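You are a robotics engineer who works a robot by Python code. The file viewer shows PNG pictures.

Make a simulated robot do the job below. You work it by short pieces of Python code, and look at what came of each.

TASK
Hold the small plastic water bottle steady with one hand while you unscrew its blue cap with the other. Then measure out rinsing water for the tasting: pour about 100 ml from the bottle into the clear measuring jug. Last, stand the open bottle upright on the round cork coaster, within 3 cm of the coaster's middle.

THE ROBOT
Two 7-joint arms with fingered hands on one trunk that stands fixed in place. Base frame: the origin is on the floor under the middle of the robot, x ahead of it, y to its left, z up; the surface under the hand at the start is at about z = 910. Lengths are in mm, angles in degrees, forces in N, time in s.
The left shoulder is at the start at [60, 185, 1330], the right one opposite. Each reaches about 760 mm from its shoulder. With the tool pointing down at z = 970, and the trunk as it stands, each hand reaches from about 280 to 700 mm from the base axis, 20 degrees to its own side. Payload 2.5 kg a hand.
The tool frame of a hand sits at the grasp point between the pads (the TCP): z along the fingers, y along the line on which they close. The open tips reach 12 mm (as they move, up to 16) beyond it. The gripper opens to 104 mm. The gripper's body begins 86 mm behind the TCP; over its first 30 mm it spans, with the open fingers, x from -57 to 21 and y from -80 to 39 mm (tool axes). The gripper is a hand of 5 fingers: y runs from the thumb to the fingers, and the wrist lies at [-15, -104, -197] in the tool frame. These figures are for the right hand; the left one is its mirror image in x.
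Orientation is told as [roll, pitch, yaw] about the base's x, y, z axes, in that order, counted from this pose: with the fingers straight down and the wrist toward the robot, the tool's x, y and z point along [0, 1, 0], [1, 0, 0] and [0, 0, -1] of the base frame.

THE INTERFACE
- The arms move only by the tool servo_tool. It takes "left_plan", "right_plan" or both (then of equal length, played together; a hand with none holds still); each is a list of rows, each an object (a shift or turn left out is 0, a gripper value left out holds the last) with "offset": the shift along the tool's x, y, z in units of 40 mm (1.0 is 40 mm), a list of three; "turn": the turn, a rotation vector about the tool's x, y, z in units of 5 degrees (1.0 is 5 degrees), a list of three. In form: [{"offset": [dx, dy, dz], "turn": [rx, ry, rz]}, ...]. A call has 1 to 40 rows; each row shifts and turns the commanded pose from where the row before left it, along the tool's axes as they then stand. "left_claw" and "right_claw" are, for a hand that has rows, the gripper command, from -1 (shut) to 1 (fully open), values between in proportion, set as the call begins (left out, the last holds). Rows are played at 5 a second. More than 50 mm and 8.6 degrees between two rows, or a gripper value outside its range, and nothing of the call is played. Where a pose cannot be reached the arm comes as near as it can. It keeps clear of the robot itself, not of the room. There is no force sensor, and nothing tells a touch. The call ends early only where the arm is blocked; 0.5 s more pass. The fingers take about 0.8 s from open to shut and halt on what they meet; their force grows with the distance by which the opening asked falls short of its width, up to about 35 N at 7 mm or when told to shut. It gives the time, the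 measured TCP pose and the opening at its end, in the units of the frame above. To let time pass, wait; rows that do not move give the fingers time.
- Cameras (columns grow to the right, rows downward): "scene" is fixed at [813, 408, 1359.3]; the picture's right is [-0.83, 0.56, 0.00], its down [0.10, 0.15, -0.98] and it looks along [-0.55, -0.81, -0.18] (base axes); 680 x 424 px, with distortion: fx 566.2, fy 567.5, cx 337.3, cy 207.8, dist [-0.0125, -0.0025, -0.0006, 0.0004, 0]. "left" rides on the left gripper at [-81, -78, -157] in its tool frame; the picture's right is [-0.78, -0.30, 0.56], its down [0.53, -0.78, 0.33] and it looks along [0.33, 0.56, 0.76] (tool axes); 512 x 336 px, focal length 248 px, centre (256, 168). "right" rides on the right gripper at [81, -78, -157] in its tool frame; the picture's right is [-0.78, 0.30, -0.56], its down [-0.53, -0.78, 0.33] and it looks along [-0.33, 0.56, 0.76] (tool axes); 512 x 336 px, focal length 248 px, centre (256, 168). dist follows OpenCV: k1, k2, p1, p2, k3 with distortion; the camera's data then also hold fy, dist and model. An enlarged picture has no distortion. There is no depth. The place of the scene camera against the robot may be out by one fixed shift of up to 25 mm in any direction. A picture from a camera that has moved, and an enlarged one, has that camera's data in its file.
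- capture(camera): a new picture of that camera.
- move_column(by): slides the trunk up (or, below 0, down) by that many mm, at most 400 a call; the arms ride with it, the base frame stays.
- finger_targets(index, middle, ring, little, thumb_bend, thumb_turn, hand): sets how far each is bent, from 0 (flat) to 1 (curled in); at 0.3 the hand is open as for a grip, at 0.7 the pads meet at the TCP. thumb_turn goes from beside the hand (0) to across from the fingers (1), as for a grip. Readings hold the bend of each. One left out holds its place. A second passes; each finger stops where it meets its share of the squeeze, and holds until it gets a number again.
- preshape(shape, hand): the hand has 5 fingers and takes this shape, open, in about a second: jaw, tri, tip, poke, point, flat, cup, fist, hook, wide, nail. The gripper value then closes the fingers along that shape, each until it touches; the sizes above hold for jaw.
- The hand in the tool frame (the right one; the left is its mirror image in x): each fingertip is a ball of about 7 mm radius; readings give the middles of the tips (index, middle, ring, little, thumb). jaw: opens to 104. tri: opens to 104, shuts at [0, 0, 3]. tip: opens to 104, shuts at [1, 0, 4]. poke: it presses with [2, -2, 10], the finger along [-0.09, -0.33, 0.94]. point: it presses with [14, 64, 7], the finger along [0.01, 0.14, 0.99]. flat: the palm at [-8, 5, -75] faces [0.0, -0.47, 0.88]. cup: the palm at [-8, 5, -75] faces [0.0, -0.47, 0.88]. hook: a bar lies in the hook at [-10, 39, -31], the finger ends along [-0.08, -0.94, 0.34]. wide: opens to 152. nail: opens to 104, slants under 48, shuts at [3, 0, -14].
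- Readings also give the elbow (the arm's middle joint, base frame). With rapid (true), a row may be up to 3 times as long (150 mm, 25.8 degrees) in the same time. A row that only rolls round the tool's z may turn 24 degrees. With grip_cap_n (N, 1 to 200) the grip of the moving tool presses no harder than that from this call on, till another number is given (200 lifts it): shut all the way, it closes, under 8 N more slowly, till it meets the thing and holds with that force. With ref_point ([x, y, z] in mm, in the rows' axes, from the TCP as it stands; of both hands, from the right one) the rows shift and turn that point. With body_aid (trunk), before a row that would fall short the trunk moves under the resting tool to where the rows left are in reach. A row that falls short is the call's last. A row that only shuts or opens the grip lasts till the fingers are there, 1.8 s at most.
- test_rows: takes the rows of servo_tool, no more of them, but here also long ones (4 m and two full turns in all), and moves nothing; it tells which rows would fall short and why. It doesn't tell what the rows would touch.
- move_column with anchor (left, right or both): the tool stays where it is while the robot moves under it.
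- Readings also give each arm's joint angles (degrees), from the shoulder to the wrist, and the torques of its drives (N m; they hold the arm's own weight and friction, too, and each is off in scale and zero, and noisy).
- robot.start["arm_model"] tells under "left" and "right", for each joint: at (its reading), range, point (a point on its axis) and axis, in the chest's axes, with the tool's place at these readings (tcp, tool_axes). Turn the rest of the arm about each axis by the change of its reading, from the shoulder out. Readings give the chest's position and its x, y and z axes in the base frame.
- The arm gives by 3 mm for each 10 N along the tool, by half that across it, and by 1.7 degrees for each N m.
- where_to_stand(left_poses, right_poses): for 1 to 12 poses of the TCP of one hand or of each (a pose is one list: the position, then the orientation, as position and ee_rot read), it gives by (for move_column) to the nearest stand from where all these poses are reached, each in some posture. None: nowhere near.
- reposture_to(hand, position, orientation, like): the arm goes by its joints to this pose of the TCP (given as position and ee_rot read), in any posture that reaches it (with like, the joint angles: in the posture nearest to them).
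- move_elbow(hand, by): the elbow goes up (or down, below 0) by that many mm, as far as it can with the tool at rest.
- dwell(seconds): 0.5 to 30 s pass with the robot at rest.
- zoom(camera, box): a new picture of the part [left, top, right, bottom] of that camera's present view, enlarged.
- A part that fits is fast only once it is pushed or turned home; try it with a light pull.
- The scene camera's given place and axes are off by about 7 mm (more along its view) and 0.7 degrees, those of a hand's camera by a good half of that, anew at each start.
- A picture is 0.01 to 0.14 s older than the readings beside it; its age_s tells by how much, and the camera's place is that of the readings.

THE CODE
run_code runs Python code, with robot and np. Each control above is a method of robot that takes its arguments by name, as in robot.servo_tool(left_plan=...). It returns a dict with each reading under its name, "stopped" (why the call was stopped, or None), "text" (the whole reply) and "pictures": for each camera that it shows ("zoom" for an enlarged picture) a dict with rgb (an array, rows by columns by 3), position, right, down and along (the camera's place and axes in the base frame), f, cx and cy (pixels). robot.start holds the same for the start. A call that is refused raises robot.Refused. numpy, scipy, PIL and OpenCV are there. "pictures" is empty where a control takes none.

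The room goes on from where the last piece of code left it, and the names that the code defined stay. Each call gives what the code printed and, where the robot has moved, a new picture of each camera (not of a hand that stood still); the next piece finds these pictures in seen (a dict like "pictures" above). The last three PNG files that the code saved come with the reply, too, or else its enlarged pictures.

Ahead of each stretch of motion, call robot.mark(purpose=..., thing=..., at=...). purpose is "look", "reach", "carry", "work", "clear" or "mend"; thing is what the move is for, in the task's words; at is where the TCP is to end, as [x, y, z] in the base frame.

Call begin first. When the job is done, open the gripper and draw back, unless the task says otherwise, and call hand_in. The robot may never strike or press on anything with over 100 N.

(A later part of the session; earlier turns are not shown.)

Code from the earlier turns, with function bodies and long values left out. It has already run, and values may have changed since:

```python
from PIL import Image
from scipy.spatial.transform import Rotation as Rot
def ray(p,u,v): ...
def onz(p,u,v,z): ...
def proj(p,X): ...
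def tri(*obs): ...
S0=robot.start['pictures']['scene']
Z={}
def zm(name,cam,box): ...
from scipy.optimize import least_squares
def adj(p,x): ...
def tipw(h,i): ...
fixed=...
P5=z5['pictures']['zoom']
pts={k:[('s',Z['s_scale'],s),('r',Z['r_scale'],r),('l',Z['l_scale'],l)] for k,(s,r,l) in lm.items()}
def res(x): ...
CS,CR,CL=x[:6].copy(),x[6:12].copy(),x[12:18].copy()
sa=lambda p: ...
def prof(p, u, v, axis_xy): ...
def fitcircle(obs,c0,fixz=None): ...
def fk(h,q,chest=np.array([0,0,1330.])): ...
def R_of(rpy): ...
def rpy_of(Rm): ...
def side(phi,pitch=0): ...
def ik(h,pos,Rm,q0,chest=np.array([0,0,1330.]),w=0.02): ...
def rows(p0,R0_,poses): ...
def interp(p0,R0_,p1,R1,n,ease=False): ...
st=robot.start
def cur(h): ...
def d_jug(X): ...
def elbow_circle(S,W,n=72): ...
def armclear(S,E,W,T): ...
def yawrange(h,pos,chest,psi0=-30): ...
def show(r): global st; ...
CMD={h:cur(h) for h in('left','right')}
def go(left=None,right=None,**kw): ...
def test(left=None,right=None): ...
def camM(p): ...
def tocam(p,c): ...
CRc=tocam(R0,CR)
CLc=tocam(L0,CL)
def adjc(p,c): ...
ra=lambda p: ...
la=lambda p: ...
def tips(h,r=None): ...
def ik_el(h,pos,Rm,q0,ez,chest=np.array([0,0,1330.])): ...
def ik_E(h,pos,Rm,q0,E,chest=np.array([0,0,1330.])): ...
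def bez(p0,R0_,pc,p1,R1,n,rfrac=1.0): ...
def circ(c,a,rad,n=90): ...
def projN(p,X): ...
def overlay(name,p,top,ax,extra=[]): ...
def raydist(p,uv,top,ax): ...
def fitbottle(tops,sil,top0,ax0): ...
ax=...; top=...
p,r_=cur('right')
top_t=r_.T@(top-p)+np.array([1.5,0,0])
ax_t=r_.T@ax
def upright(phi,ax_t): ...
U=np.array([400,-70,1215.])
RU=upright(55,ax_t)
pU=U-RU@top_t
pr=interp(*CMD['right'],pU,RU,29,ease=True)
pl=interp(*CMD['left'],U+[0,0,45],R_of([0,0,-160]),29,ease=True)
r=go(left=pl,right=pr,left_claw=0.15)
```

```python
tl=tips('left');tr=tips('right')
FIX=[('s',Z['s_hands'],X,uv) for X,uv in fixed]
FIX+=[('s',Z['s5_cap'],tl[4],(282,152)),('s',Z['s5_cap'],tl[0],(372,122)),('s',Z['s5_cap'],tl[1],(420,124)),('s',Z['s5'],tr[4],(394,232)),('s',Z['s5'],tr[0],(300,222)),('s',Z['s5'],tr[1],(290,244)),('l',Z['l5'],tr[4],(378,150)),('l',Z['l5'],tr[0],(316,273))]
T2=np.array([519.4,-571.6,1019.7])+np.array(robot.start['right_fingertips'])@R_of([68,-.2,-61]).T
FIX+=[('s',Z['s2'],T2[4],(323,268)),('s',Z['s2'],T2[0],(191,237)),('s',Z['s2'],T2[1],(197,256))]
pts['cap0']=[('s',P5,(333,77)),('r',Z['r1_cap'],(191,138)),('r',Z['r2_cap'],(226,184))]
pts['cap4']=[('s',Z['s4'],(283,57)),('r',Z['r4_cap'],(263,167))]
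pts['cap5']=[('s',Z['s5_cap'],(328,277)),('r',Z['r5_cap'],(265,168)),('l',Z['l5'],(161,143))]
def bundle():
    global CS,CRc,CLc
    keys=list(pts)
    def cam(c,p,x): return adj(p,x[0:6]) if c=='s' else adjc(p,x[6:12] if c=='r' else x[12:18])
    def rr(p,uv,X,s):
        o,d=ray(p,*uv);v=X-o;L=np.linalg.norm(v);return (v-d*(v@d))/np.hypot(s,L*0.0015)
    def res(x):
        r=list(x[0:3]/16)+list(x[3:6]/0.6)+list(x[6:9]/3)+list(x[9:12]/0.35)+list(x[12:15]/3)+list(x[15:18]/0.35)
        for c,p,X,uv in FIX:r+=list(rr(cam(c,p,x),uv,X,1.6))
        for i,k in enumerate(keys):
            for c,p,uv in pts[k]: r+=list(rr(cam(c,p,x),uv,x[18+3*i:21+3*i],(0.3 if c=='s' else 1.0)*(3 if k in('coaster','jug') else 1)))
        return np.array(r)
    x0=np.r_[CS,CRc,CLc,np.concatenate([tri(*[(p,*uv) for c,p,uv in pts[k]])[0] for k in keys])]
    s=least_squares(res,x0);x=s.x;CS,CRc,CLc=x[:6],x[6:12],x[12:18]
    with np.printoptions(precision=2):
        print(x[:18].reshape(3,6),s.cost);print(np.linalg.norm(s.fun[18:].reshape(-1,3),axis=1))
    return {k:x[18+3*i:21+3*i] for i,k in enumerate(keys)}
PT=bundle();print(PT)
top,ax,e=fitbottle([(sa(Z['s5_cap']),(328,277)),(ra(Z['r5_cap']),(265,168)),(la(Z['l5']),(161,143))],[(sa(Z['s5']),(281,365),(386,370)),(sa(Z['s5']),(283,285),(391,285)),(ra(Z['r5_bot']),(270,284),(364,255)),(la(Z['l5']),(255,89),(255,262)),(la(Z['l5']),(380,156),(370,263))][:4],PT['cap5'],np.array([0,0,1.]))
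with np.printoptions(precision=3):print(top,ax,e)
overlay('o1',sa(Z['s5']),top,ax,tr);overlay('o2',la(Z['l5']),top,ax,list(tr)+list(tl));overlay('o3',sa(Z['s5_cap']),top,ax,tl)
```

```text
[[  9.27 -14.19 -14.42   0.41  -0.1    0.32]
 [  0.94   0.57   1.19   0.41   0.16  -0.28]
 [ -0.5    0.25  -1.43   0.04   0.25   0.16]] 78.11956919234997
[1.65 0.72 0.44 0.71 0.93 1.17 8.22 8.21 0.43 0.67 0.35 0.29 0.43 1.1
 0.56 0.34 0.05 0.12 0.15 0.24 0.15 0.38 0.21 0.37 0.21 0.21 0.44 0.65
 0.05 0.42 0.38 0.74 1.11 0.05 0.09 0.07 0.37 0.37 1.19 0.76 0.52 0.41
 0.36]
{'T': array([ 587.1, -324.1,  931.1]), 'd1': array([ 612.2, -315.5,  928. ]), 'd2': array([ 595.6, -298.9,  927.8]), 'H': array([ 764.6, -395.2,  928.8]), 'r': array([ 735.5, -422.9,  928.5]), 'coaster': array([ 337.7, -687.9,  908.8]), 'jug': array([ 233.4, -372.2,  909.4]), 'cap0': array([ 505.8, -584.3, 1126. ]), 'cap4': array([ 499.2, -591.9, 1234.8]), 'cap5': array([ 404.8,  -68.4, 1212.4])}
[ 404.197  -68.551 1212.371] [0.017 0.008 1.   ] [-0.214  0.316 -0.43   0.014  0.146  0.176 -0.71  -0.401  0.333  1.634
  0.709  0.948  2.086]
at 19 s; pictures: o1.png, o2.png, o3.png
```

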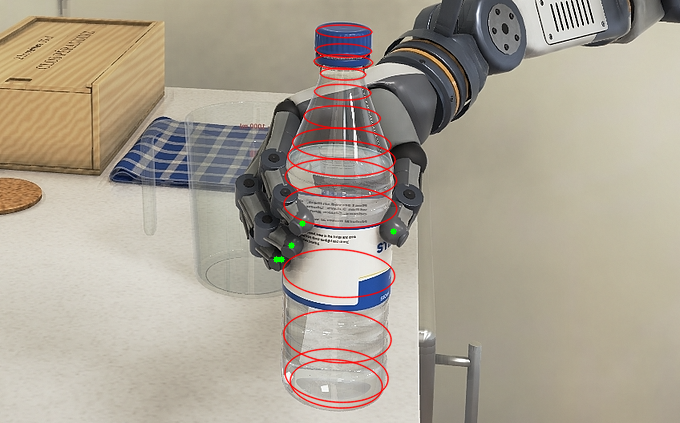

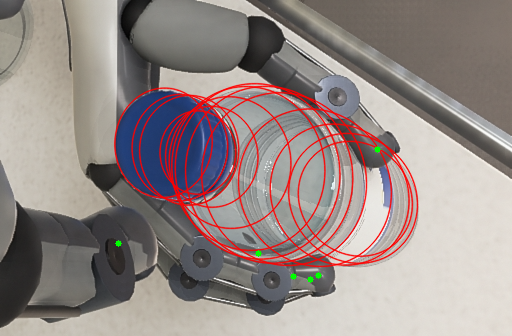

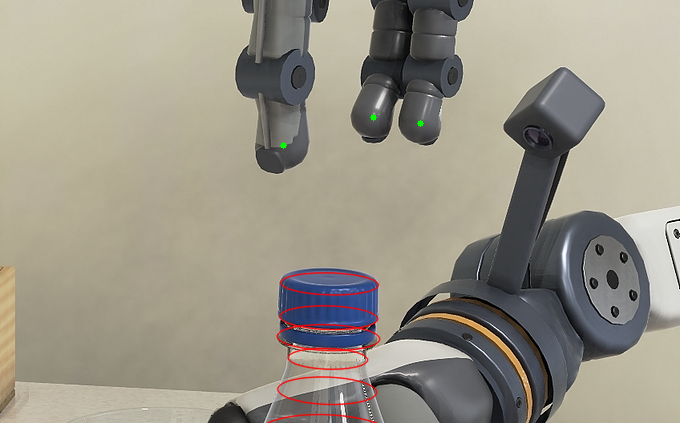

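```python
FIX[6]=('s',Z['s5_cap'],tl[1],(372,122));FIX[7]=('s',Z['s5_cap'],tl[0],(420,124))
PT=bundle();print(PT)
top,ax,e=fitbottle([(sa(Z['s5_cap']),(328,277)),(ra(Z['r5_cap']),(265,168)),(la(Z['l5']),(161,143))],[(sa(Z['s5']),(281,365),(386,370)),(sa(Z['s5']),(283,285),(391,285)),(ra(Z['r5_bot']),(270,284),(364,255)),(la(Z['l5']),(255,89),(255,262)),(la(Z['l5']),(380,156),(370,263))],PT['cap5'],np.array([0,0,1.]))
with np.printoptions(precision=3):print(top,ax,e)
overlay('o1',sa(Z['s5']),top,ax,tr);overlay('o2',la(Z['l5']),top,ax,list(tr)+list(tl));overlay('o3',ra(Z['r5_bot']),top,ax,tr)
print(CMD['left'][0],CMD['right'][0])
```

```text
[[  9.89 -13.95 -14.4    0.41  -0.09   0.29]
 [  0.92   0.58   1.14   0.41   0.17  -0.27]
 [ -0.48   0.26  -1.43   0.05   0.25   0.16]] 10.953332588781695
[1.68 0.74 0.5  0.73 0.95 1.17 0.84 0.09 0.49 0.65 0.31 0.29 0.43 1.12
 0.55 0.32 0.06 0.13 0.16 0.23 0.15 0.37 0.21 0.36 0.21 0.23 0.44 0.66
 0.06 0.43 0.37 0.72 1.09 0.07 0.12 0.08 0.37 0.38 1.17 0.75 0.5  0.39
 0.35]
{'T': array([ 587.1, -324.2,  931. ]), 'd1': array([ 612.3, -315.6,  927.9]), 'd2': array([ 595.7, -298.9,  927.7]), 'H': array([ 764.7, -395.3,  928.7]), 'r': array([ 735.6, -422.9,  928.4]), 'coaster': array([ 337.5, -687.8,  908.8]), 'jug': array([ 233.2, -372.1,  909.3]), 'cap0': array([ 505.8, -584.3, 1126. ]), 'cap4': array([ 499.2, -591.9, 1234.9]), 'cap5': array([ 404.8,  -68.4, 1212.4])}
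[ 403.775  -68.546 1212.366] [0.005 0.002 1.   ] [-0.433  0.491 -0.349 -0.027  0.214  0.069 -1.113 -0.371  0.399  0.822
  0.173  0.334  2.947 -1.231]
[ 400.  -70. 1260.] [ 413.6  -49.9 1106. ]
at 19 s; pictures: o1.png, o2.png, o3.png
```

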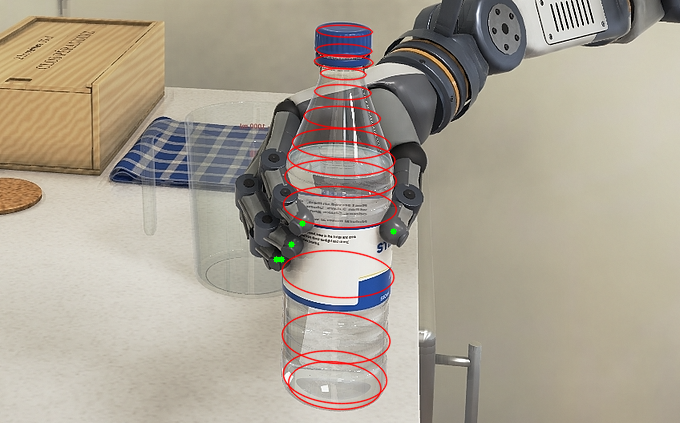

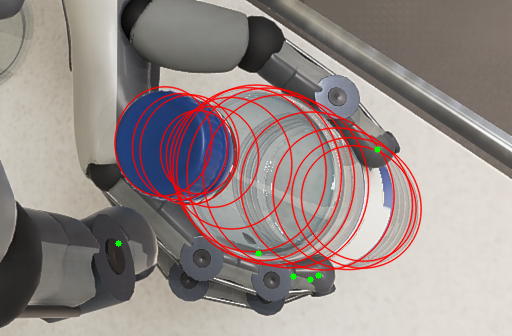

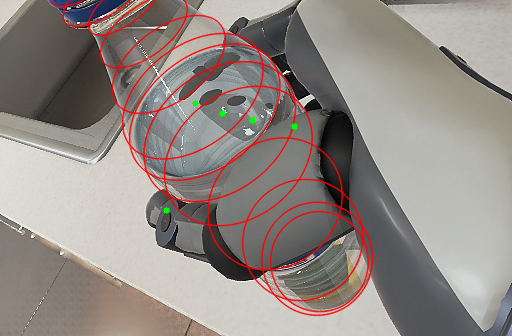

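```python
CAP=np.array([405.2,-68.4,1210.0])
robot.mark(purpose='reach',thing='blue cap',at=list(map(float,CAP)))
Rl=R_of([0,0,-160])
r=go(left=bez(*CMD['left'],CAP+[0,0,25],CAP,Rl,6),left_claw=-0.05)
print(r['left_fingertips'])
zm('s6_cap','scene',[375,190,460,260]);zm('l6','left',[200,130,360,270]);zm('r6_cap','right',[100,10,300,160])
```

```text
t 20.9 stopped None
left [405.0, -67.7, 1209.2] [-0.2, -0.1, -160.1] w 48.9 q [83.9, -5.3, -85.5, 45.0, 117.4, -101.4, -106.6] elbow [325.4, 139.2, 1413.7]
right [415.2, -49.6, 1104.3] [65.4, -1.5, -35.1] w 40.0 q [-25.2, -1.2, -8.9, 115.5, 15.5, -20.5, 51.9] elbow [-37.0, -177.2, 1186.5]
chest [0.6, -1.0, 1439.7]
["left joints allow a turn about the tool's z of: [30.0, -260.0]"]
[[-9.9, 32.5, 4.2], [8.6, 31.5, 4.7], [25.0, -6.7, -55.1], [35.7, -7.6, -61.4], [0.4, -31.6, 3.2]]
at 21 s; pictures: scene, left, s6_cap.png, l6.png, r6_cap.png
```

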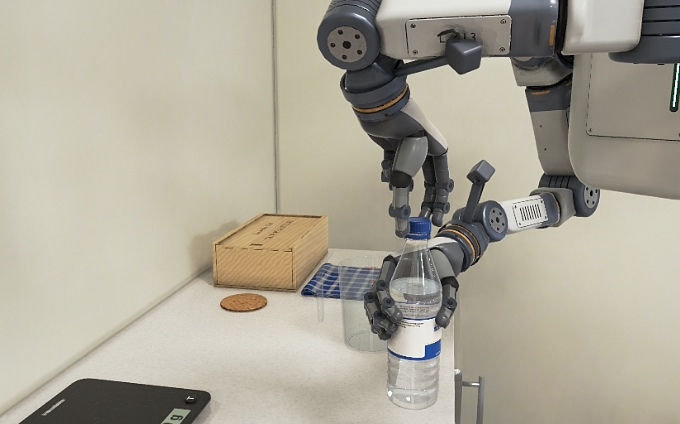

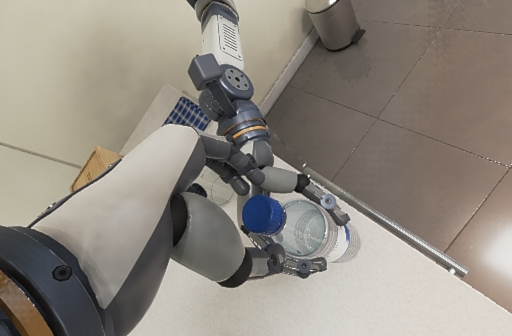

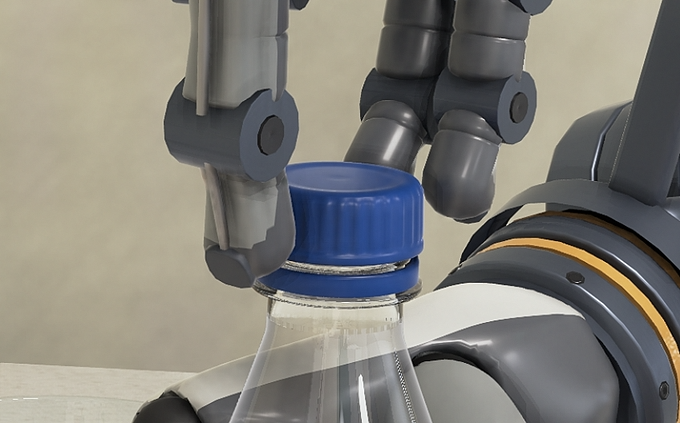

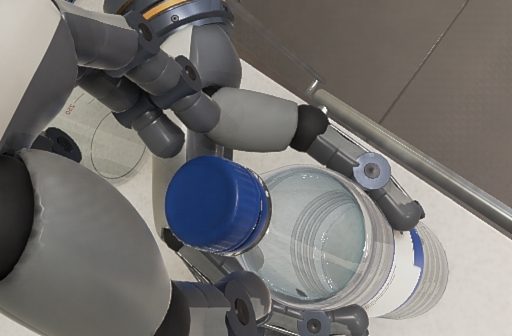

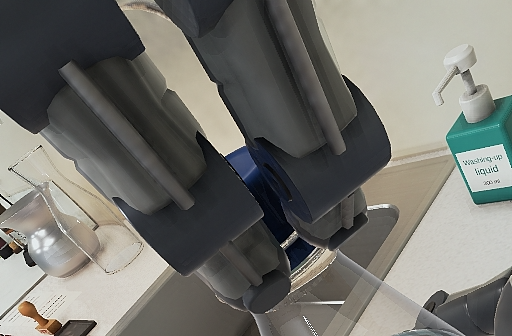

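```python
X,e=tri((sa(Z['s6_cap']),354,177),(la(Z['l6']),207,201));print(X,e)
p,r_=cur('left');print(r_.T@(X-p),tips('left'))
overlay('o1',sa(Z['s6_cap']),X,np.array([0,0,1.]),tips('left'))
```

```text
[ 405.8  -63.4 1213.4] [1.0, 1.0]
[-3.8 -2.2 -4.2] [[ 371.1  -69.4 1205.1]
 [ 378.3  -86.5 1204.5]
 [ 420.   -89.1 1264.2]
 [ 424.5  -98.8 1270.5]
 [ 434.8  -57.3 1205.9]]
at 21 s; pictures: o1.png
```

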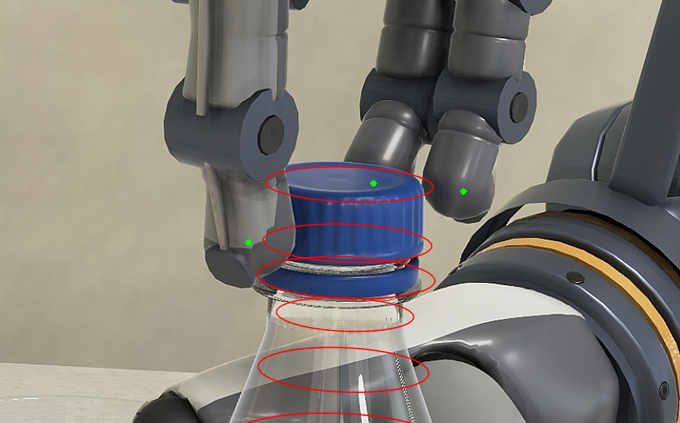

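```python
X,e=tri((sa(Z['s6_cap']),341,177),(la(Z['l6']),208,202));print(X,e,proj(sa(Z['s6_cap']),PT['cap5']),proj(la(Z['l6']),PT['cap5']))
print(r_.T@(X-p))
overlay('o1',sa(Z['s6_cap']),X,np.array([0,0,1.]),tips('left'));overlay('o2',la(Z['l6']),X,np.array([0,0,1.]),tips('left'));overlay('o3',ra(Z['r6_cap']),X,np.array([0,0,1.]),tips('left'))
```

```text
[ 406.8  -64.2 1213. ] [0.1, 0.1] [334.4 175.3] [197.5 198.5]
[-2.7 -2.9 -3.8]
at 21 s; pictures: o1.png, o2.png, o3.png
```

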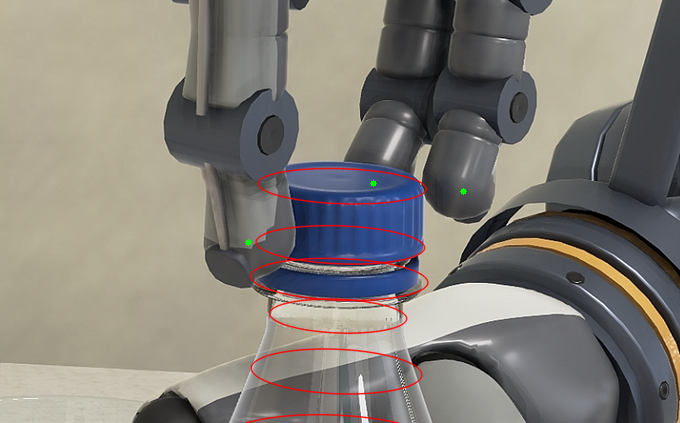

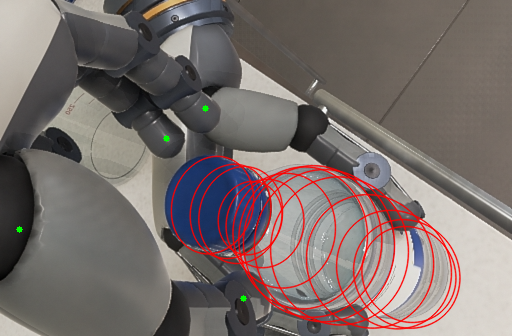

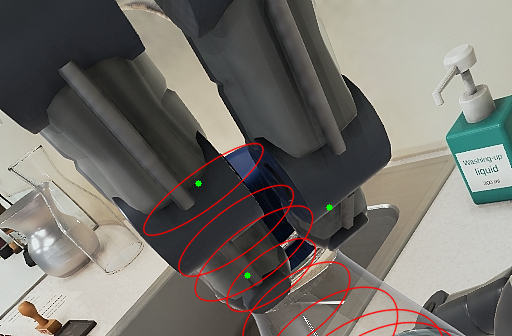

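```python
CAP=CAP+[1.0,2.0,1.5]
r=go(left=[(CAP,Rl)],left_claw=-0.2)
r=go(left=[(CAP,Rl)],left_claw=-1,grip_cap_n=30)
print(r['left_bend'],r['left_fingertips'],r['right_fingertips'])
zm('s7_cap','scene',[375,190,460,260]);zm('l7','left',[200,130,360,270]);zm('r7_cap','right',[100,10,300,160])
```

```text
t 21.6 stopped None
left [405.9, -65.6, 1212.2] [-0.1, -0.1, -160.1] w 34.4 q [84.1, -4.9, -85.3, 45.3, 117.5, -101.6, -106.5] elbow [324.1, 141.2, 1416.1]
right [415.2, -49.5, 1104.5] [65.4, -1.5, -35.1] w 40.1 q [-25.2, -1.2, -8.9, 115.5, 15.5, -20.4, 51.8] elbow [-37.0, -177.2, 1186.5]
chest [0.6, -0.9, 1439.7]
["left joints allow a turn about the tool's z of: [30.0, -260.0]"]
t 23.2 stopped None
left [405.6, -65.8, 1212.0] [-0.2, 0.0, -160.2] w 23.8 q [84.1, -4.9, -85.3, 45.5, 117.4, -101.6, -106.5] elbow [324.1, 141.2, 1416.1]
right [415.2, -49.6, 1104.3] [65.3, -1.3, -35.0] w 40.0 q [-25.1, -1.2, -8.8, 115.6, 15.5, -20.8, 51.9] elbow [-37.0, -177.2, 1186.5]
chest [0.6, -1.0, 1439.7]
["left joints allow a turn about the tool's z of: [30.0, -260.0]"]
[0.62, 0.61, 0.98, 0.99, 0.61, 1.0] [[-10.4, 18.2, 2.8], [8.4, 19.6, 4.8], [25.9, -7.5, -59.9], [36.0, -7.8, -66.1], [-0.7, -18.3, 1.8]] [[6.9, 24.6, 2.5], [-11.1, 27.8, 3.9], [-28.0, 33.9, -0.3], [-42.8, 35.0, -12.3], [0.2, -25.9, 2.3]]
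at 23 s; pictures: scene, left, s7_cap.png, l7.png, r7_cap.png
```

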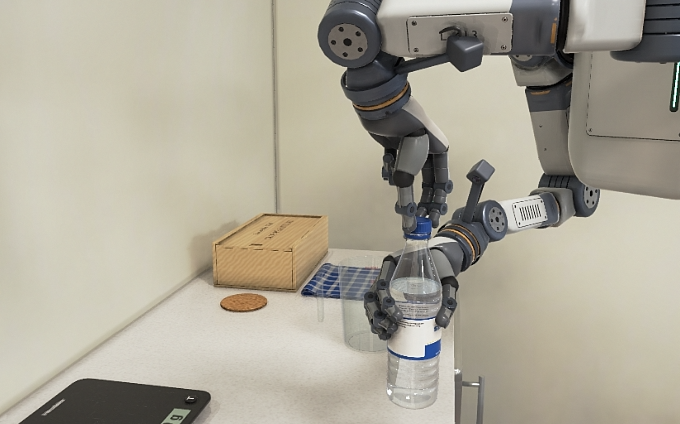

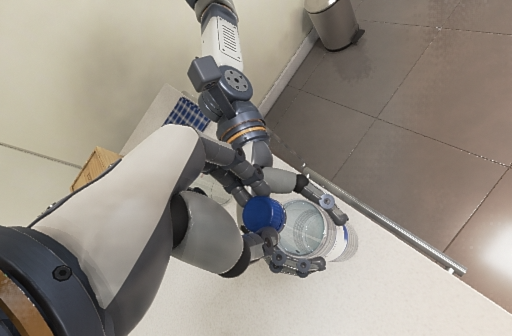

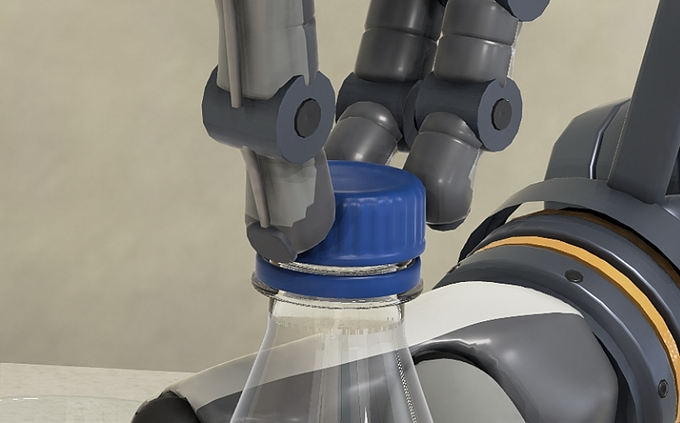

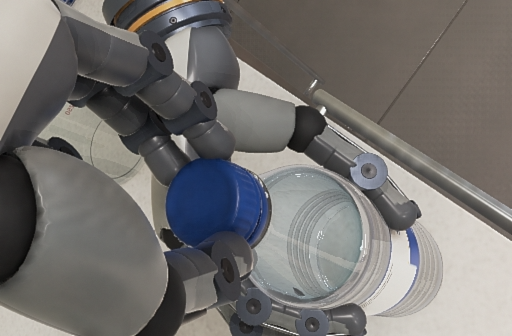

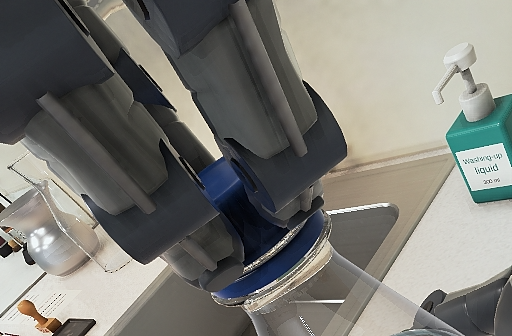

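```python
def turn(a0,a1,p0,dz,step=7.5,ramp0=True,ramp1=True):
    angs=[];n=int(np.ceil(abs(a1-a0)/step))+int(ramp0)+int(ramp1)
    w=np.ones(n)
    if ramp0:w[0]=0.3;w[1]=0.7
    if ramp1:w[-1]=0.3;w[-2]=0.7
    t=np.cumsum(w)/w.sum()
    return [(p0+[0,0,dz*s],R_of([0,0,a0+(a1-a0)*s])) for s in t]
robot.mark(purpose='work',thing='blue cap',at=list(map(float,CAP)))
r=go(left=turn(-160,-90,CAP,0.5,step=6))
print(r['left_fingertips'],r['right_fingertips'])
zm('s8_cap','scene',[375,190,460,260]);zm('s8','scene',[340,205,490,415]);zm('r8_cap','right',[100,10,300,160])
```

```text
t 26.5 stopped None
left [404.9, -68.4, 1212.3] [0.1, -0.5, -89.9] w 6.5 q [87.7, 23.8, -93.3, 94.1, 102.6, -51.1, -25.2] elbow [314.6, 274.8, 1431.8]
right [415.1, -48.4, 1102.6] [65.0, -1.7, -34.9] w 37.0 q [-25.1, -1.4, -9.1, 115.2, 15.1, -20.4, 51.5] elbow [-36.7, -174.2, 1187.6]
chest [2.2, -1.1, 1440.3]
["left joints allow a turn about the tool's z of: [100.0, -190.0]"]
[[-1.8, 11.0, 2.8], [8.8, -1.0, -1.7], [25.1, -4.4, -65.2], [36.9, -6.0, -70.3], [-3.8, 5.3, -4.0]] [[6.3, 22.2, 1.8], [-11.2, 20.5, 0.6], [-27.6, 22.2, -1.7], [-43.2, 31.0, -13.0], [-0.8, -20.5, 1.5]]
at 29 s; pictures: scene, right, left, s8_cap.png, s8.png, r8_cap.png
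```

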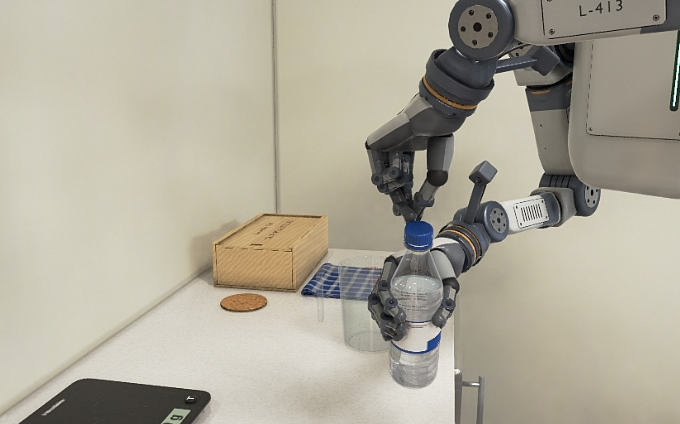

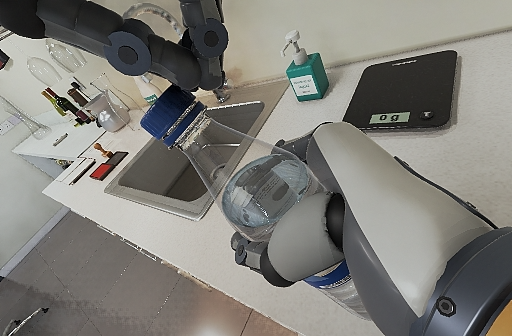

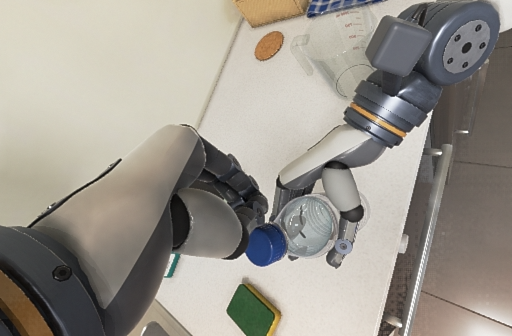

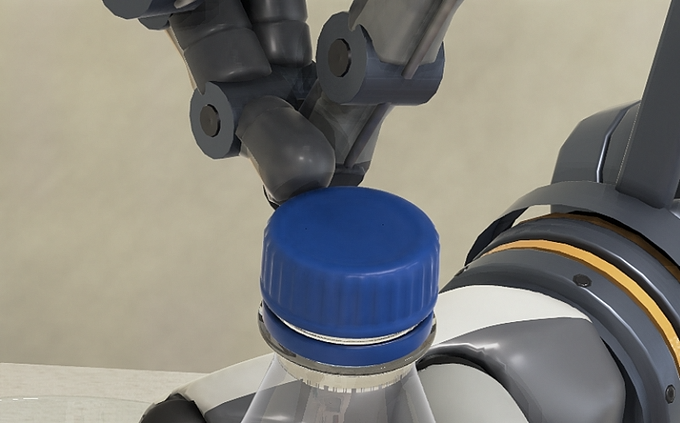

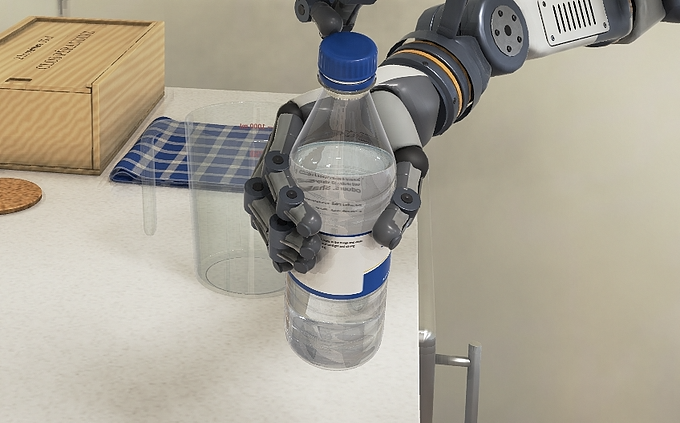

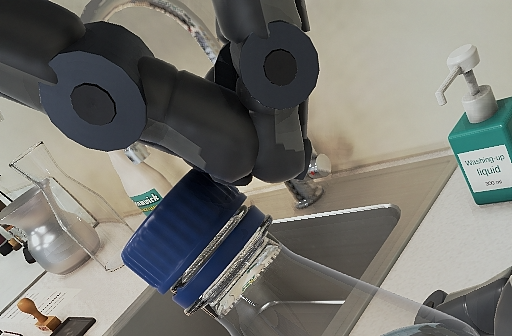

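```python
r=robot.capture(camera='scene');ST8=st
zm('l8','left',[235,180,385,280]);zm('r8_bot','right',[190,130,390,330]);zm('r8_c','right',[130,80,216,156]);zm('s8b','scene',[340,205,490,415])
print(st['text'])
for n in('l8','r8_bot','r8_c'):Image.fromarray(Z[n]['rgb']).save(n+'.png')
```

```text
t: 26.5
left_position: [404.9, -68.4, 1212.3]
left_ee_rot: [0.1, -0.5, -89.9]
left_width: 6.5
left_shape: tri
left_bend: [0.68, 0.74, 1.0, 1.0, 0.7, 1.0]
left_fingertips: [[-1.8, 11.0, 2.8], [8.8, -1.0, -1.7], [25.1, -4.4, -65.2], [36.9, -6.0, -70.3], [-3.8, 5.3, -4.0]]
left_joint angles: [87.7, 23.8, -93.3, 94.1, 102.6, -51.1, -25.2]
left_joint torques: [9.15, 0.82, 4.04, 0.46, -0.01, 0.03, 0.0]
left_elbow: [314.6, 274.8, 1431.8]
right_position: [415.1, -48.4, 1102.6]
right_ee_rot: [65.0, -1.7, -34.9]
right_width: 37.0
right_shape: jaw
right_bend: [0.6, 0.61, 0.6, 0.53, 0.55, 1.0]
right_fingertips: [[6.3, 22.2, 1.8], [-11.2, 20.5, 0.6], [-27.6, 22.2, -1.7], [-43.2, 31.0, -13.0], [-0.8, -20.5, 1.5]]
right_joint angles: [-25.1, -1.4, -9.1, 115.2, 15.1, -20.4, 51.5]
right_joint torques: [3.8, -2.65, 0.54, 7.62, 0.43, 2.07, 0.27]
right_elbow: [-36.7, -174.2, 1187.6]
left joints allow a turn about the tool's z of: [100.0, -190.0]
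trunk travel left (down, up): [-835.0, 105.0]
chest position: [2.2, -1.1, 1440.3]
chest axes: [[1.0, 0.0, -0.0003], [0.0, 1.0, 0.0001], [0.0003, -0.0001, 1.0]]
at 33 s; pictures: l8.png, r8_bot.png, r8_c.png
```

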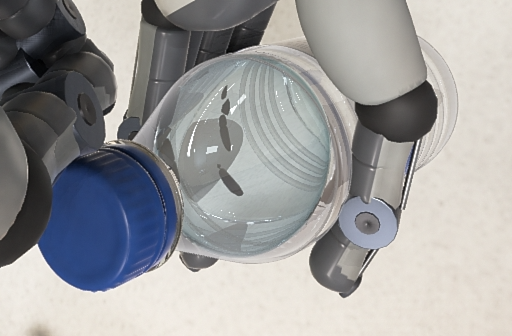

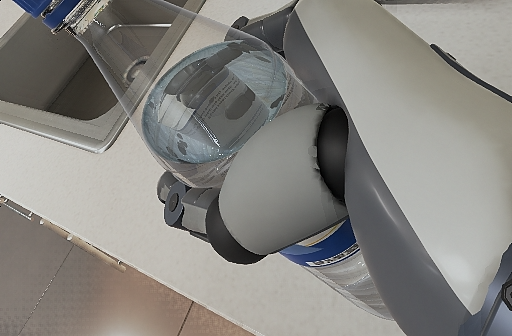

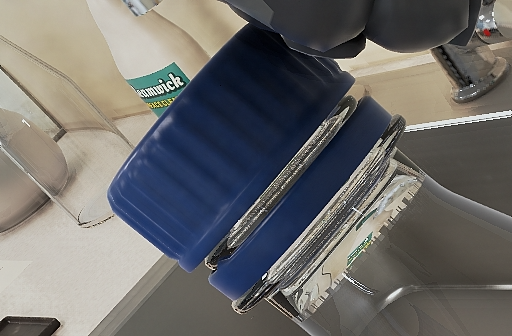

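View /workdir/runs/start0/s8b.png

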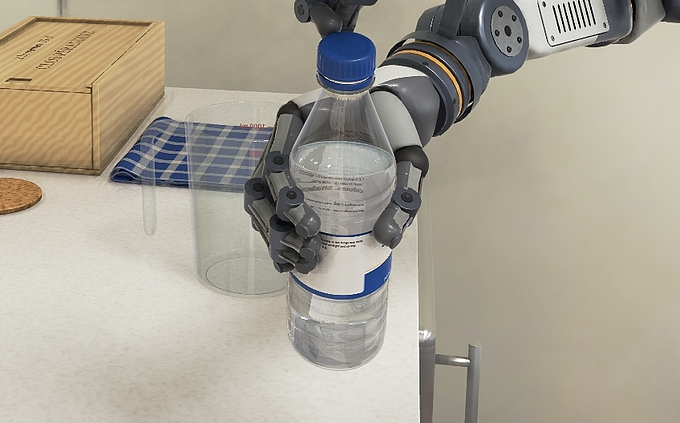

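```python
print(r['text'][:300])
top,ax,e=fitbottle([(sa(Z['s8b']),(346,46)),(la(Z['l8']),(84,232))],[(sa(Z['s8b']),(288,330),(385,330)),(sa(Z['s8b']),(318,100),(372,100)),(ra(Z['r8_bot']),(315,282),(362,205)),(ra(Z['r8_bot']),(85,52),(122,-8)),(la(Z['l8']),(270,42),(300,250)),(ra(Z['r8_c']),(240,312),(403,120))][:2]+[(la(Z['l8']),(270,42),(300,250)),(ra(Z['r8_c']),(240,312),(403,120))],[425,-40,1205],np.array([0.2,0.25,0.95]))
p,r_=cur('right')
with np.printoptions(precision=3):print(top,ax,e,'tool',r_.T@(top-p),r_.T@ax, 'tilt',np.degrees(np.arccos(ax[2])))
ax/=np.linalg.norm(ax)
for t in list(tips('right'))+list(tips('left')):
    v=t-top;print(round(np.linalg.norm(v-ax*(v@ax)),1),round(v@ax,1))
overlay('o1',sa(Z['s8b']),top,ax,tips('right'));overlay('o2',la(Z['l8']),top,ax,tips('right'));overlay('o3',ra(Z['r8_bot']),top,ax,tips('right'))
```

```text
taken
[ 418.475  -48.312 1207.005] [0.227 0.275 0.937] [-0.92   1.072 -0.757  0.773 -0.576  0.643  0.014  0.153  0.083  0.751] tool [ 95.355   5.814 -42.255] [ 0.998  0.056 -0.073] tilt 20.459011889551075
43.2 -91.0
40.7 -108.4
39.2 -124.5
38.1 -138.7
42.1 -100.4
33.4 -9.6
20.9 0.2
34.5 64.3
34.9 72.2
32.1 -2.2
at 33 s; pictures: o1.png, o2.png, o3.png
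```

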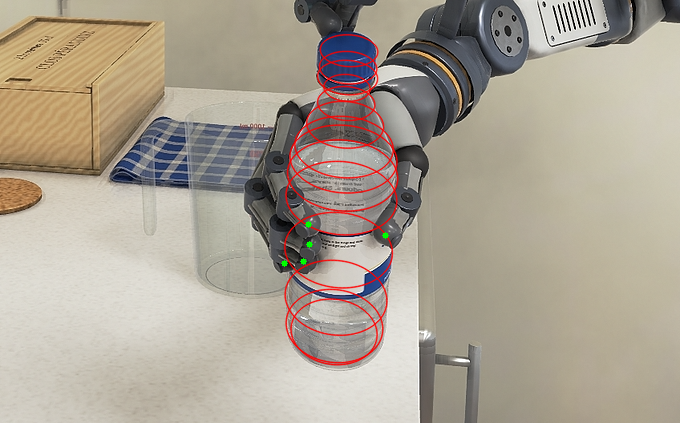

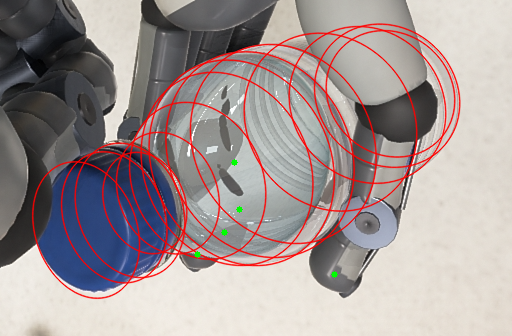

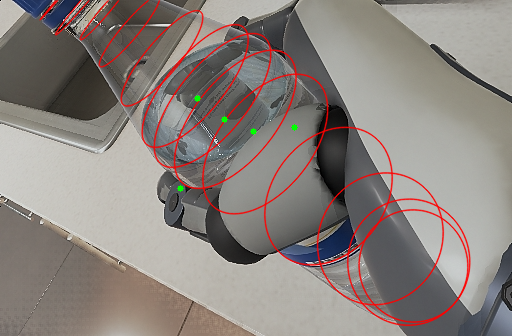

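```python
for uv in [(454,300),(455,360),(455,420)]: X=onz(sa(S0),*uv,909);print('edge',X,X[0]-X[1])
top_t=r_.T@(top-p);ax_t=r_.T@ax
def upright(phi,ax_t):
    R1=side(phi,4);a=R1@ax_t;v=np.cross(a,[0,0,1]);ang=np.arcsin(np.linalg.norm(v))
    return Rot.from_rotvec(v/np.linalg.norm(v)*ang).as_matrix()@R1
U=np.array([405,-78,1126+22.])
RU=upright(58,ax_t);pU=U-RU@top_t
print(pU,rpy_of(RU),pU+RU@[-15,-104,-197])
pl1=interp(*CMD['left'],CMD['left'][0]+[-3,-3,32],CMD['left'][1],4,ease=True)
pr=interp(*CMD['right'],pU,RU,16,ease=True)
pl=interp(*pl1[-1],U+[0,0,35],R_of([0,0,-150]),16,ease=True)
# left tip height over cap along the way
for (a,Ra),(b,Rb) in zip(pr,pl): print(round((b-(a+Ra@top_t))[2]),end=' ')
test(left=pl1+pl,right=[CMD['right']]*4+pr)
test(left=[(U+[0,0,-22],R_of([0,0,a])) for a in range(-150,61,10)])
```

```text
edge [ -51.7 -443.9  909. ] 392.22937024686513
edge [ 157.8 -234.6  909. ] 392.4406562931363
edge [ 290.6 -103.8  909. ] 394.4338055279878
[ 423.4  -48.  1049.6] [ 85.8  -3.2 -32. ] [ 230.7 -160.6 1043.3]
33 33 33 33 33 33 33 33 33 33 34 34 34 35 35 35 ['every row is in reach', 'left fingertips at the last pose, as now bent (base frame): [[390.0, -79.0, 1177.0], [406.0, -87.0, 1182.0], [421.0, -97.0, 1243.0], [429.0, -105.0, 1248.0], [399.0, -76.0, 1183.0]]']
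['every row is in reach', 'left fingertips at the last pose, as now bent (base frame): [[415.0, -70.0, 1120.0], [397.0, -72.0, 1125.0], [379.0, -71.0, 1186.0], [369.0, -67.0, 1191.0], [409.0, -77.0, 1126.0]]']
at 33 s; pictures: scene, left
```

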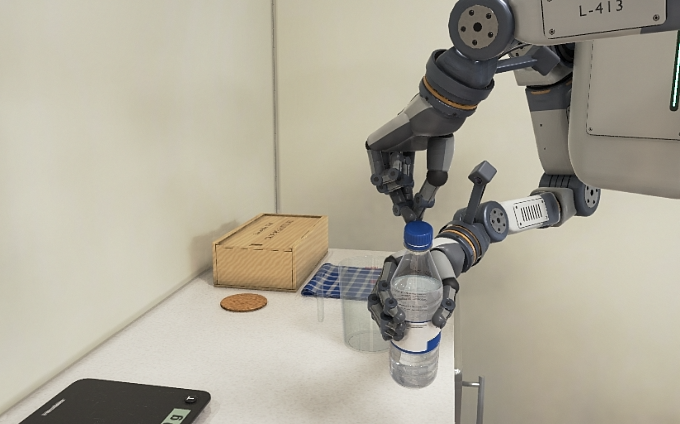

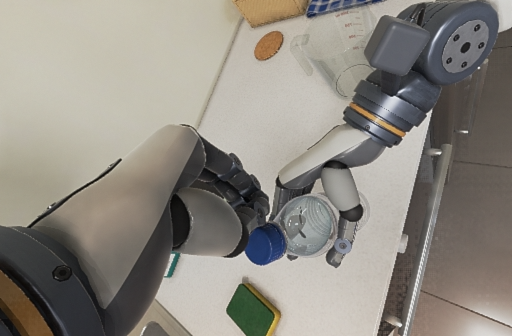

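```python
robot.mark(purpose='mend',thing='water bottle',at=list(map(float,pU)))
r=go(right=[CMD['right']],right_claw=-1,grip_cap_n=200)
r=go(left=pl1)
print(r['right_bend'],r['right_fingertips'])
zm('l9','left',[235,180,385,290]);zm('s9','scene',[340,205,490,415]);zm('r9','right',[120,60,400,330])
```

```text
t 33.9 stopped None
left [404.9, -66.3, 1212.3] [0.1, -0.1, -90.1] w 0.0 q [87.7, 23.8, -93.4, 94.2, 102.5, -51.2, -25.3] elbow [314.6, 274.8, 1431.8]
right [415.6, -49.1, 1104.0] [65.1, -1.7, -35.0] w 35.8 q [-25.0, -1.3, -8.9, 115.3, 15.3, -20.5, 51.7] elbow [-37.5, -173.9, 1190.2]
chest [2.2, -1.1, 1440.3]
["right joints allow a turn about the tool's z of: [0.0, -300.0]"]
t 35.2 stopped None
left [402.3, -69.6, 1242.4] [0.1, -0.1, -90.1] w 0.0 q [90.7, 23.7, -90.9, 95.0, 104.3, -54.5, -23.4] elbow [315.1, 272.5, 1443.5]
right [414.0, -50.3, 1103.8] [65.4, -1.5, -35.0] w 35.7 q [-25.1, -1.0, -8.9, 115.2, 15.7, -20.1, 51.9] elbow [-36.7, -175.4, 1188.8]
chest [2.2, -1.0, 1440.3]
["left joints allow a turn about the tool's z of: [90.0, -190.0]"]
[0.59, 0.63, 0.61, 0.54, 0.55, 1.0] [[4.8, 21.3, 2.8], [-11.0, 19.3, 1.0], [-27.7, 19.3, -1.0], [-42.2, 30.2, -12.7], [0.1, -20.4, 0.6]]
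at 35 s; pictures: scene, left, l9.png, s9.png, r9.png
```

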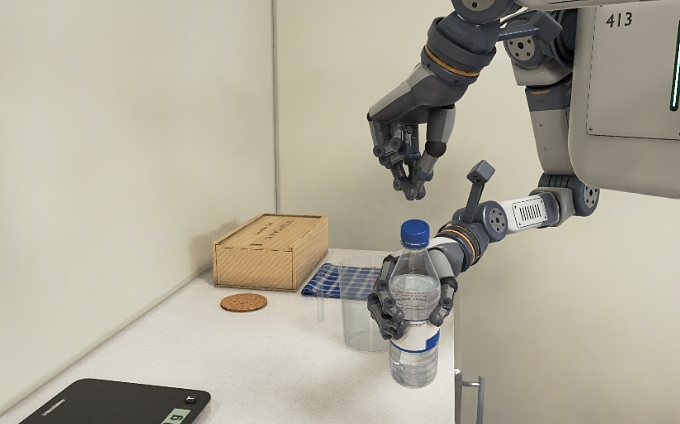

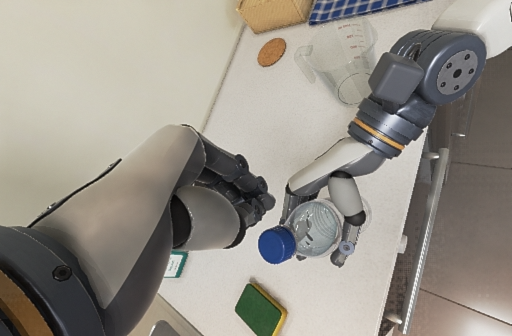

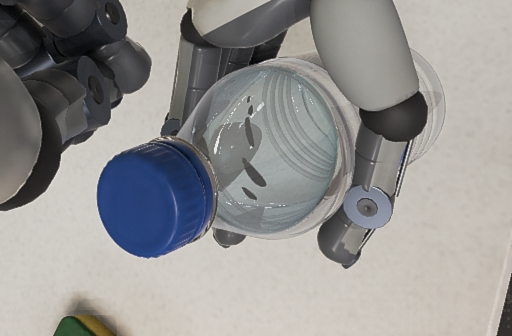

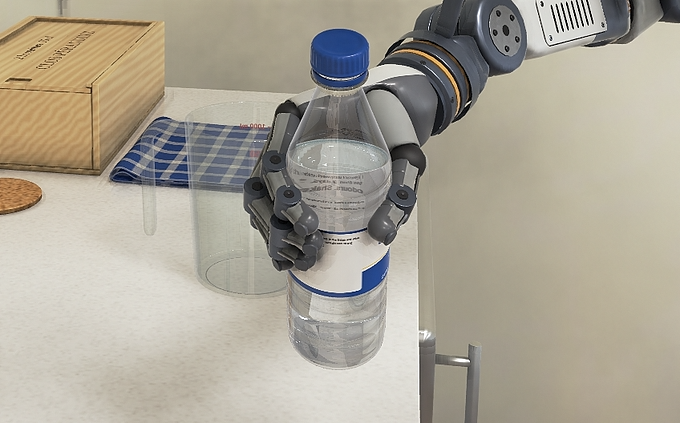

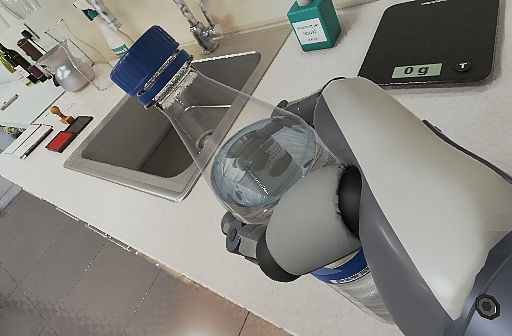

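```python
top,ax,e=fitbottle([(sa(Z['s9']),(340,43)),(la(Z['l9']),(137,205))],[(sa(Z['s9']),(289,330),(385,330)),(sa(Z['s9']),(314,100),(368,100)),(la(Z['l9']),(275,57),(305,230)),(ra(Z['r9']),(145,108),(192,57))],top,ax)
ax/=np.linalg.norm(ax);p,r_=cur('right');top_t=r_.T@(top-p);ax_t=r_.T@ax
with np.printoptions(precision=3):print(top,ax,e,'tool',top_t,ax_t)
RU=upright(58,ax_t);pU=U-RU@top_t
pr=interp(*CMD['right'],pU,RU,14,ease=True)
pl=interp(*CMD['left'],U+[0,0,30],R_of([0,0,-150]),14,ease=True)
robot.mark(purpose='mend',thing='water bottle',at=list(map(float,pU)))
r=go(left=pl,right=pr,left_claw=0.0)
print(r['right_bend'],r['right_fingertips'])
zm('l10','left',[230,170,380,290]);zm('s10','scene',[340,260,490,424]);zm('r10','right',[120,60,400,330])
```

```text
[ 419.307  -52.602 1208.793] [0.226 0.246 0.943] [-0.848  0.747  0.053  0.346  0.377  0.052  0.134 -0.407  0.171  1.076] tool [ 95.778   8.414 -42.577] [ 0.993  0.069 -0.091]
t 38.5 stopped None
left [402.7, -77.6, 1176.8] [-0.1, -0.1, -150.1] w 51.2 q [79.8, -2.7, -86.1, 48.8, 116.0, -92.5, -98.9] elbow [327.8, 152.2, 1392.6]
right [422.4, -49.5, 1047.0] [84.4, -3.9, -32.3] w 35.6 q [-10.2, 18.5, -30.3, 80.3, 29.5, 26.6, 67.8] elbow [30.2, -257.7, 1182.2]
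chest [-0.5, 0.5, 1439.5]
["left joints allow a turn about the tool's z of: [30.0, -240.0]", "right joints allow a turn about the tool's z of: [200.0, -60.0]"]
[0.59, 0.63, 0.61, 0.54, 0.55, 1.0] [[4.8, 21.3, 2.8], [-10.1, 18.1, 0.6], [-27.7, 19.3, -1.0], [-42.6, 30.1, -12.8], [0.1, -20.4, 0.6]]
at 38 s; pictures: scene, right, left, l10.png, s10.png, r10.png
```

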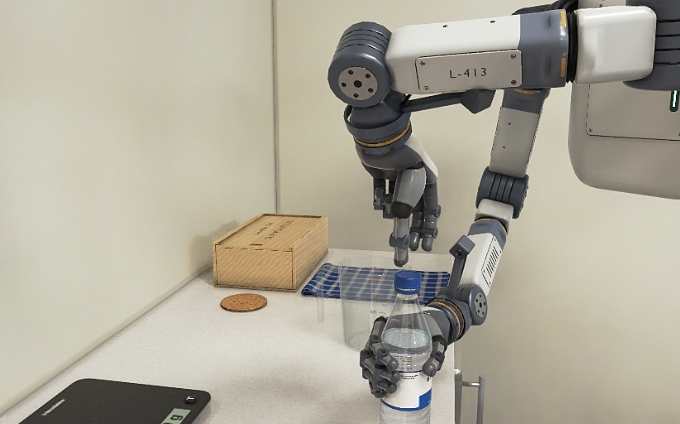

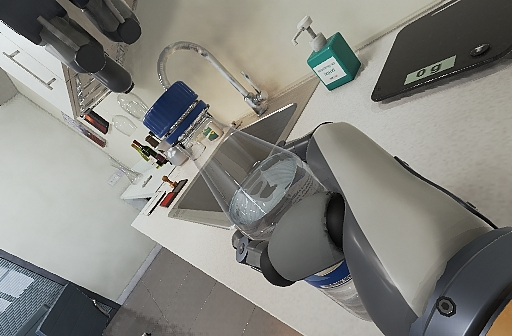

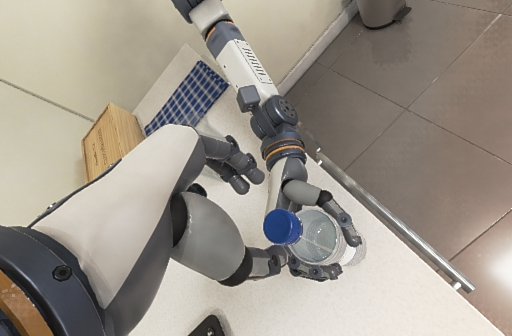

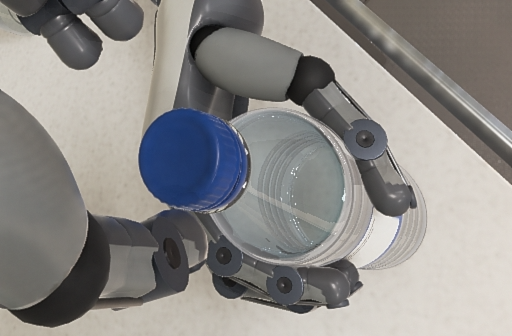

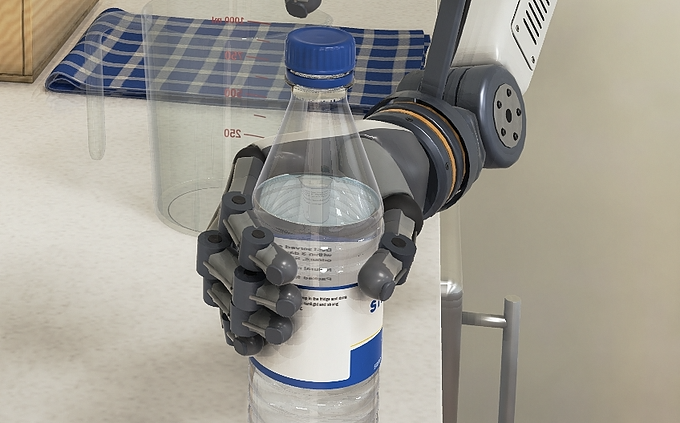

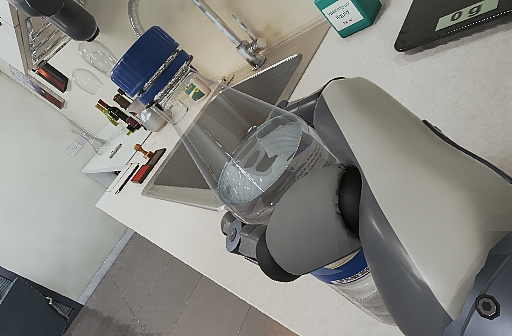

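```python
top,ax,e=fitbottle([(sa(Z['s10']),(320,37)),(la(Z['l10']),(181,159))],[(sa(Z['s10']),(249,400),(378,400)),(sa(Z['s10']),(251,215),(384,215)),(la(Z['l10']),(270,108),(270,268)),(la(Z['l10']),(392,163),(385,269)),(ra(Z['r10']),(145,108),(192,57))],U,np.array([0,0,1.]))
ax/=np.linalg.norm(ax);p,r_=cur('right')
with np.printoptions(precision=3):print(top,ax,e,'tool',r_.T@(top-p),r_.T@ax)
overlay('o1',sa(Z['s10']),top,ax,tips('right'));overlay('o2',la(Z['l10']),top,ax,tips('right'));overlay('o3',ra(Z['r10']),top,ax,tips('right'))
print(CMD['right'][0],st['right_joint torques'])
```

```text
[ 408.019  -76.757 1145.332] [0.024 0.02  1.   ] [-0.194  0.575 -0.958 -0.774 -1.228  0.791 -0.012 -0.139  1.898 -1.152
 -0.877] tool [ 94.475   9.091 -40.135] [ 0.995  0.077 -0.068]
[ 421.5  -48.6 1048.4] [5.69, -1.06, 1.26, 6.12, -0.22, 1.91, 0.0]
at 38 s; pictures: o1.png, o2.png, o3.png
```

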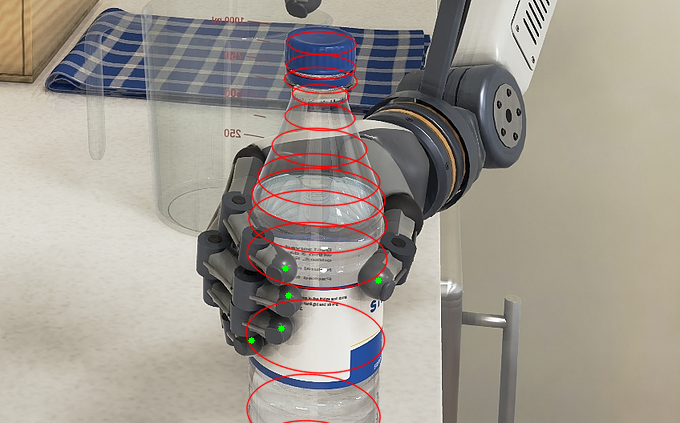

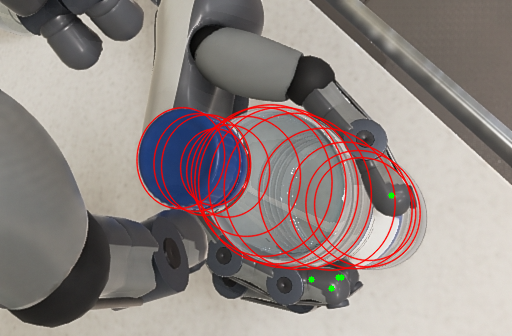

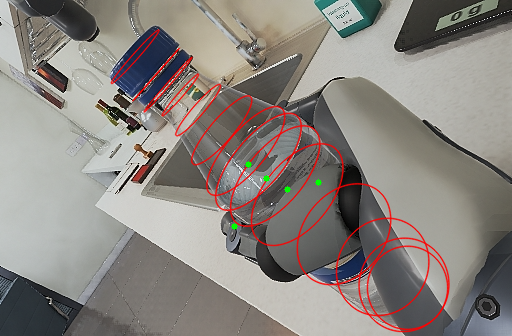

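```python
dR=Rot.from_rotvec([0.010,-0.012,0]).as_matrix()
RU=dR@CMD['right'][1];pU=CMD['right'][0]+[0,0,-21.5]
robot.mark(purpose='mend',thing='water bottle',at=list(map(float,pU)))
r=go(right=interp(*CMD['right'],pU,RU,7,ease=True),left=interp(*CMD['left'],np.array([406.,-78,1156]),CMD['left'][1],7,ease=True))
print(pU,r['right_joint torques'],r['right_fingertips'])
zm('l11','left',[230,170,380,290]);zm('s11','scene',[365,255,455,345]);zm('r11','right',[130,40,250,156])
```

```text
t 40.5 stopped None
left [403.9, -78.5, 1155.0] [-0.1, 0.0, -150.0] w 51.2 q [78.6, -3.9, -89.2, 45.9, 117.0, -90.5, -101.8] elbow [324.6, 145.6, 1383.4]
right [423.9, -50.4, 1026.4] [85.3, -4.4, -32.4] w 35.9 q [-6.7, 17.7, -33.4, 71.7, 28.4, 33.1, 70.9] elbow [45.6, -256.2, 1178.6]
chest [0.5, -0.2, 1438.8]
["left joints allow a turn about the tool's z of: [20.0, -230.0]", "right joints allow a turn about the tool's z of: [180.0, -40.0]"]
[ 421.5  -48.6 1026.9] [3.69, -1.29, 0.92, 4.01, -0.28, 0.93, -0.13] [[5.7, 22.5, 2.5], [-10.1, 18.1, 0.6], [-28.5, 20.5, -1.2], [-40.8, 29.7, -13.4], [1.6, -19.1, 2.0]]
at 40 s; pictures: scene, right, left, l11.png, s11.png, r11.png
```

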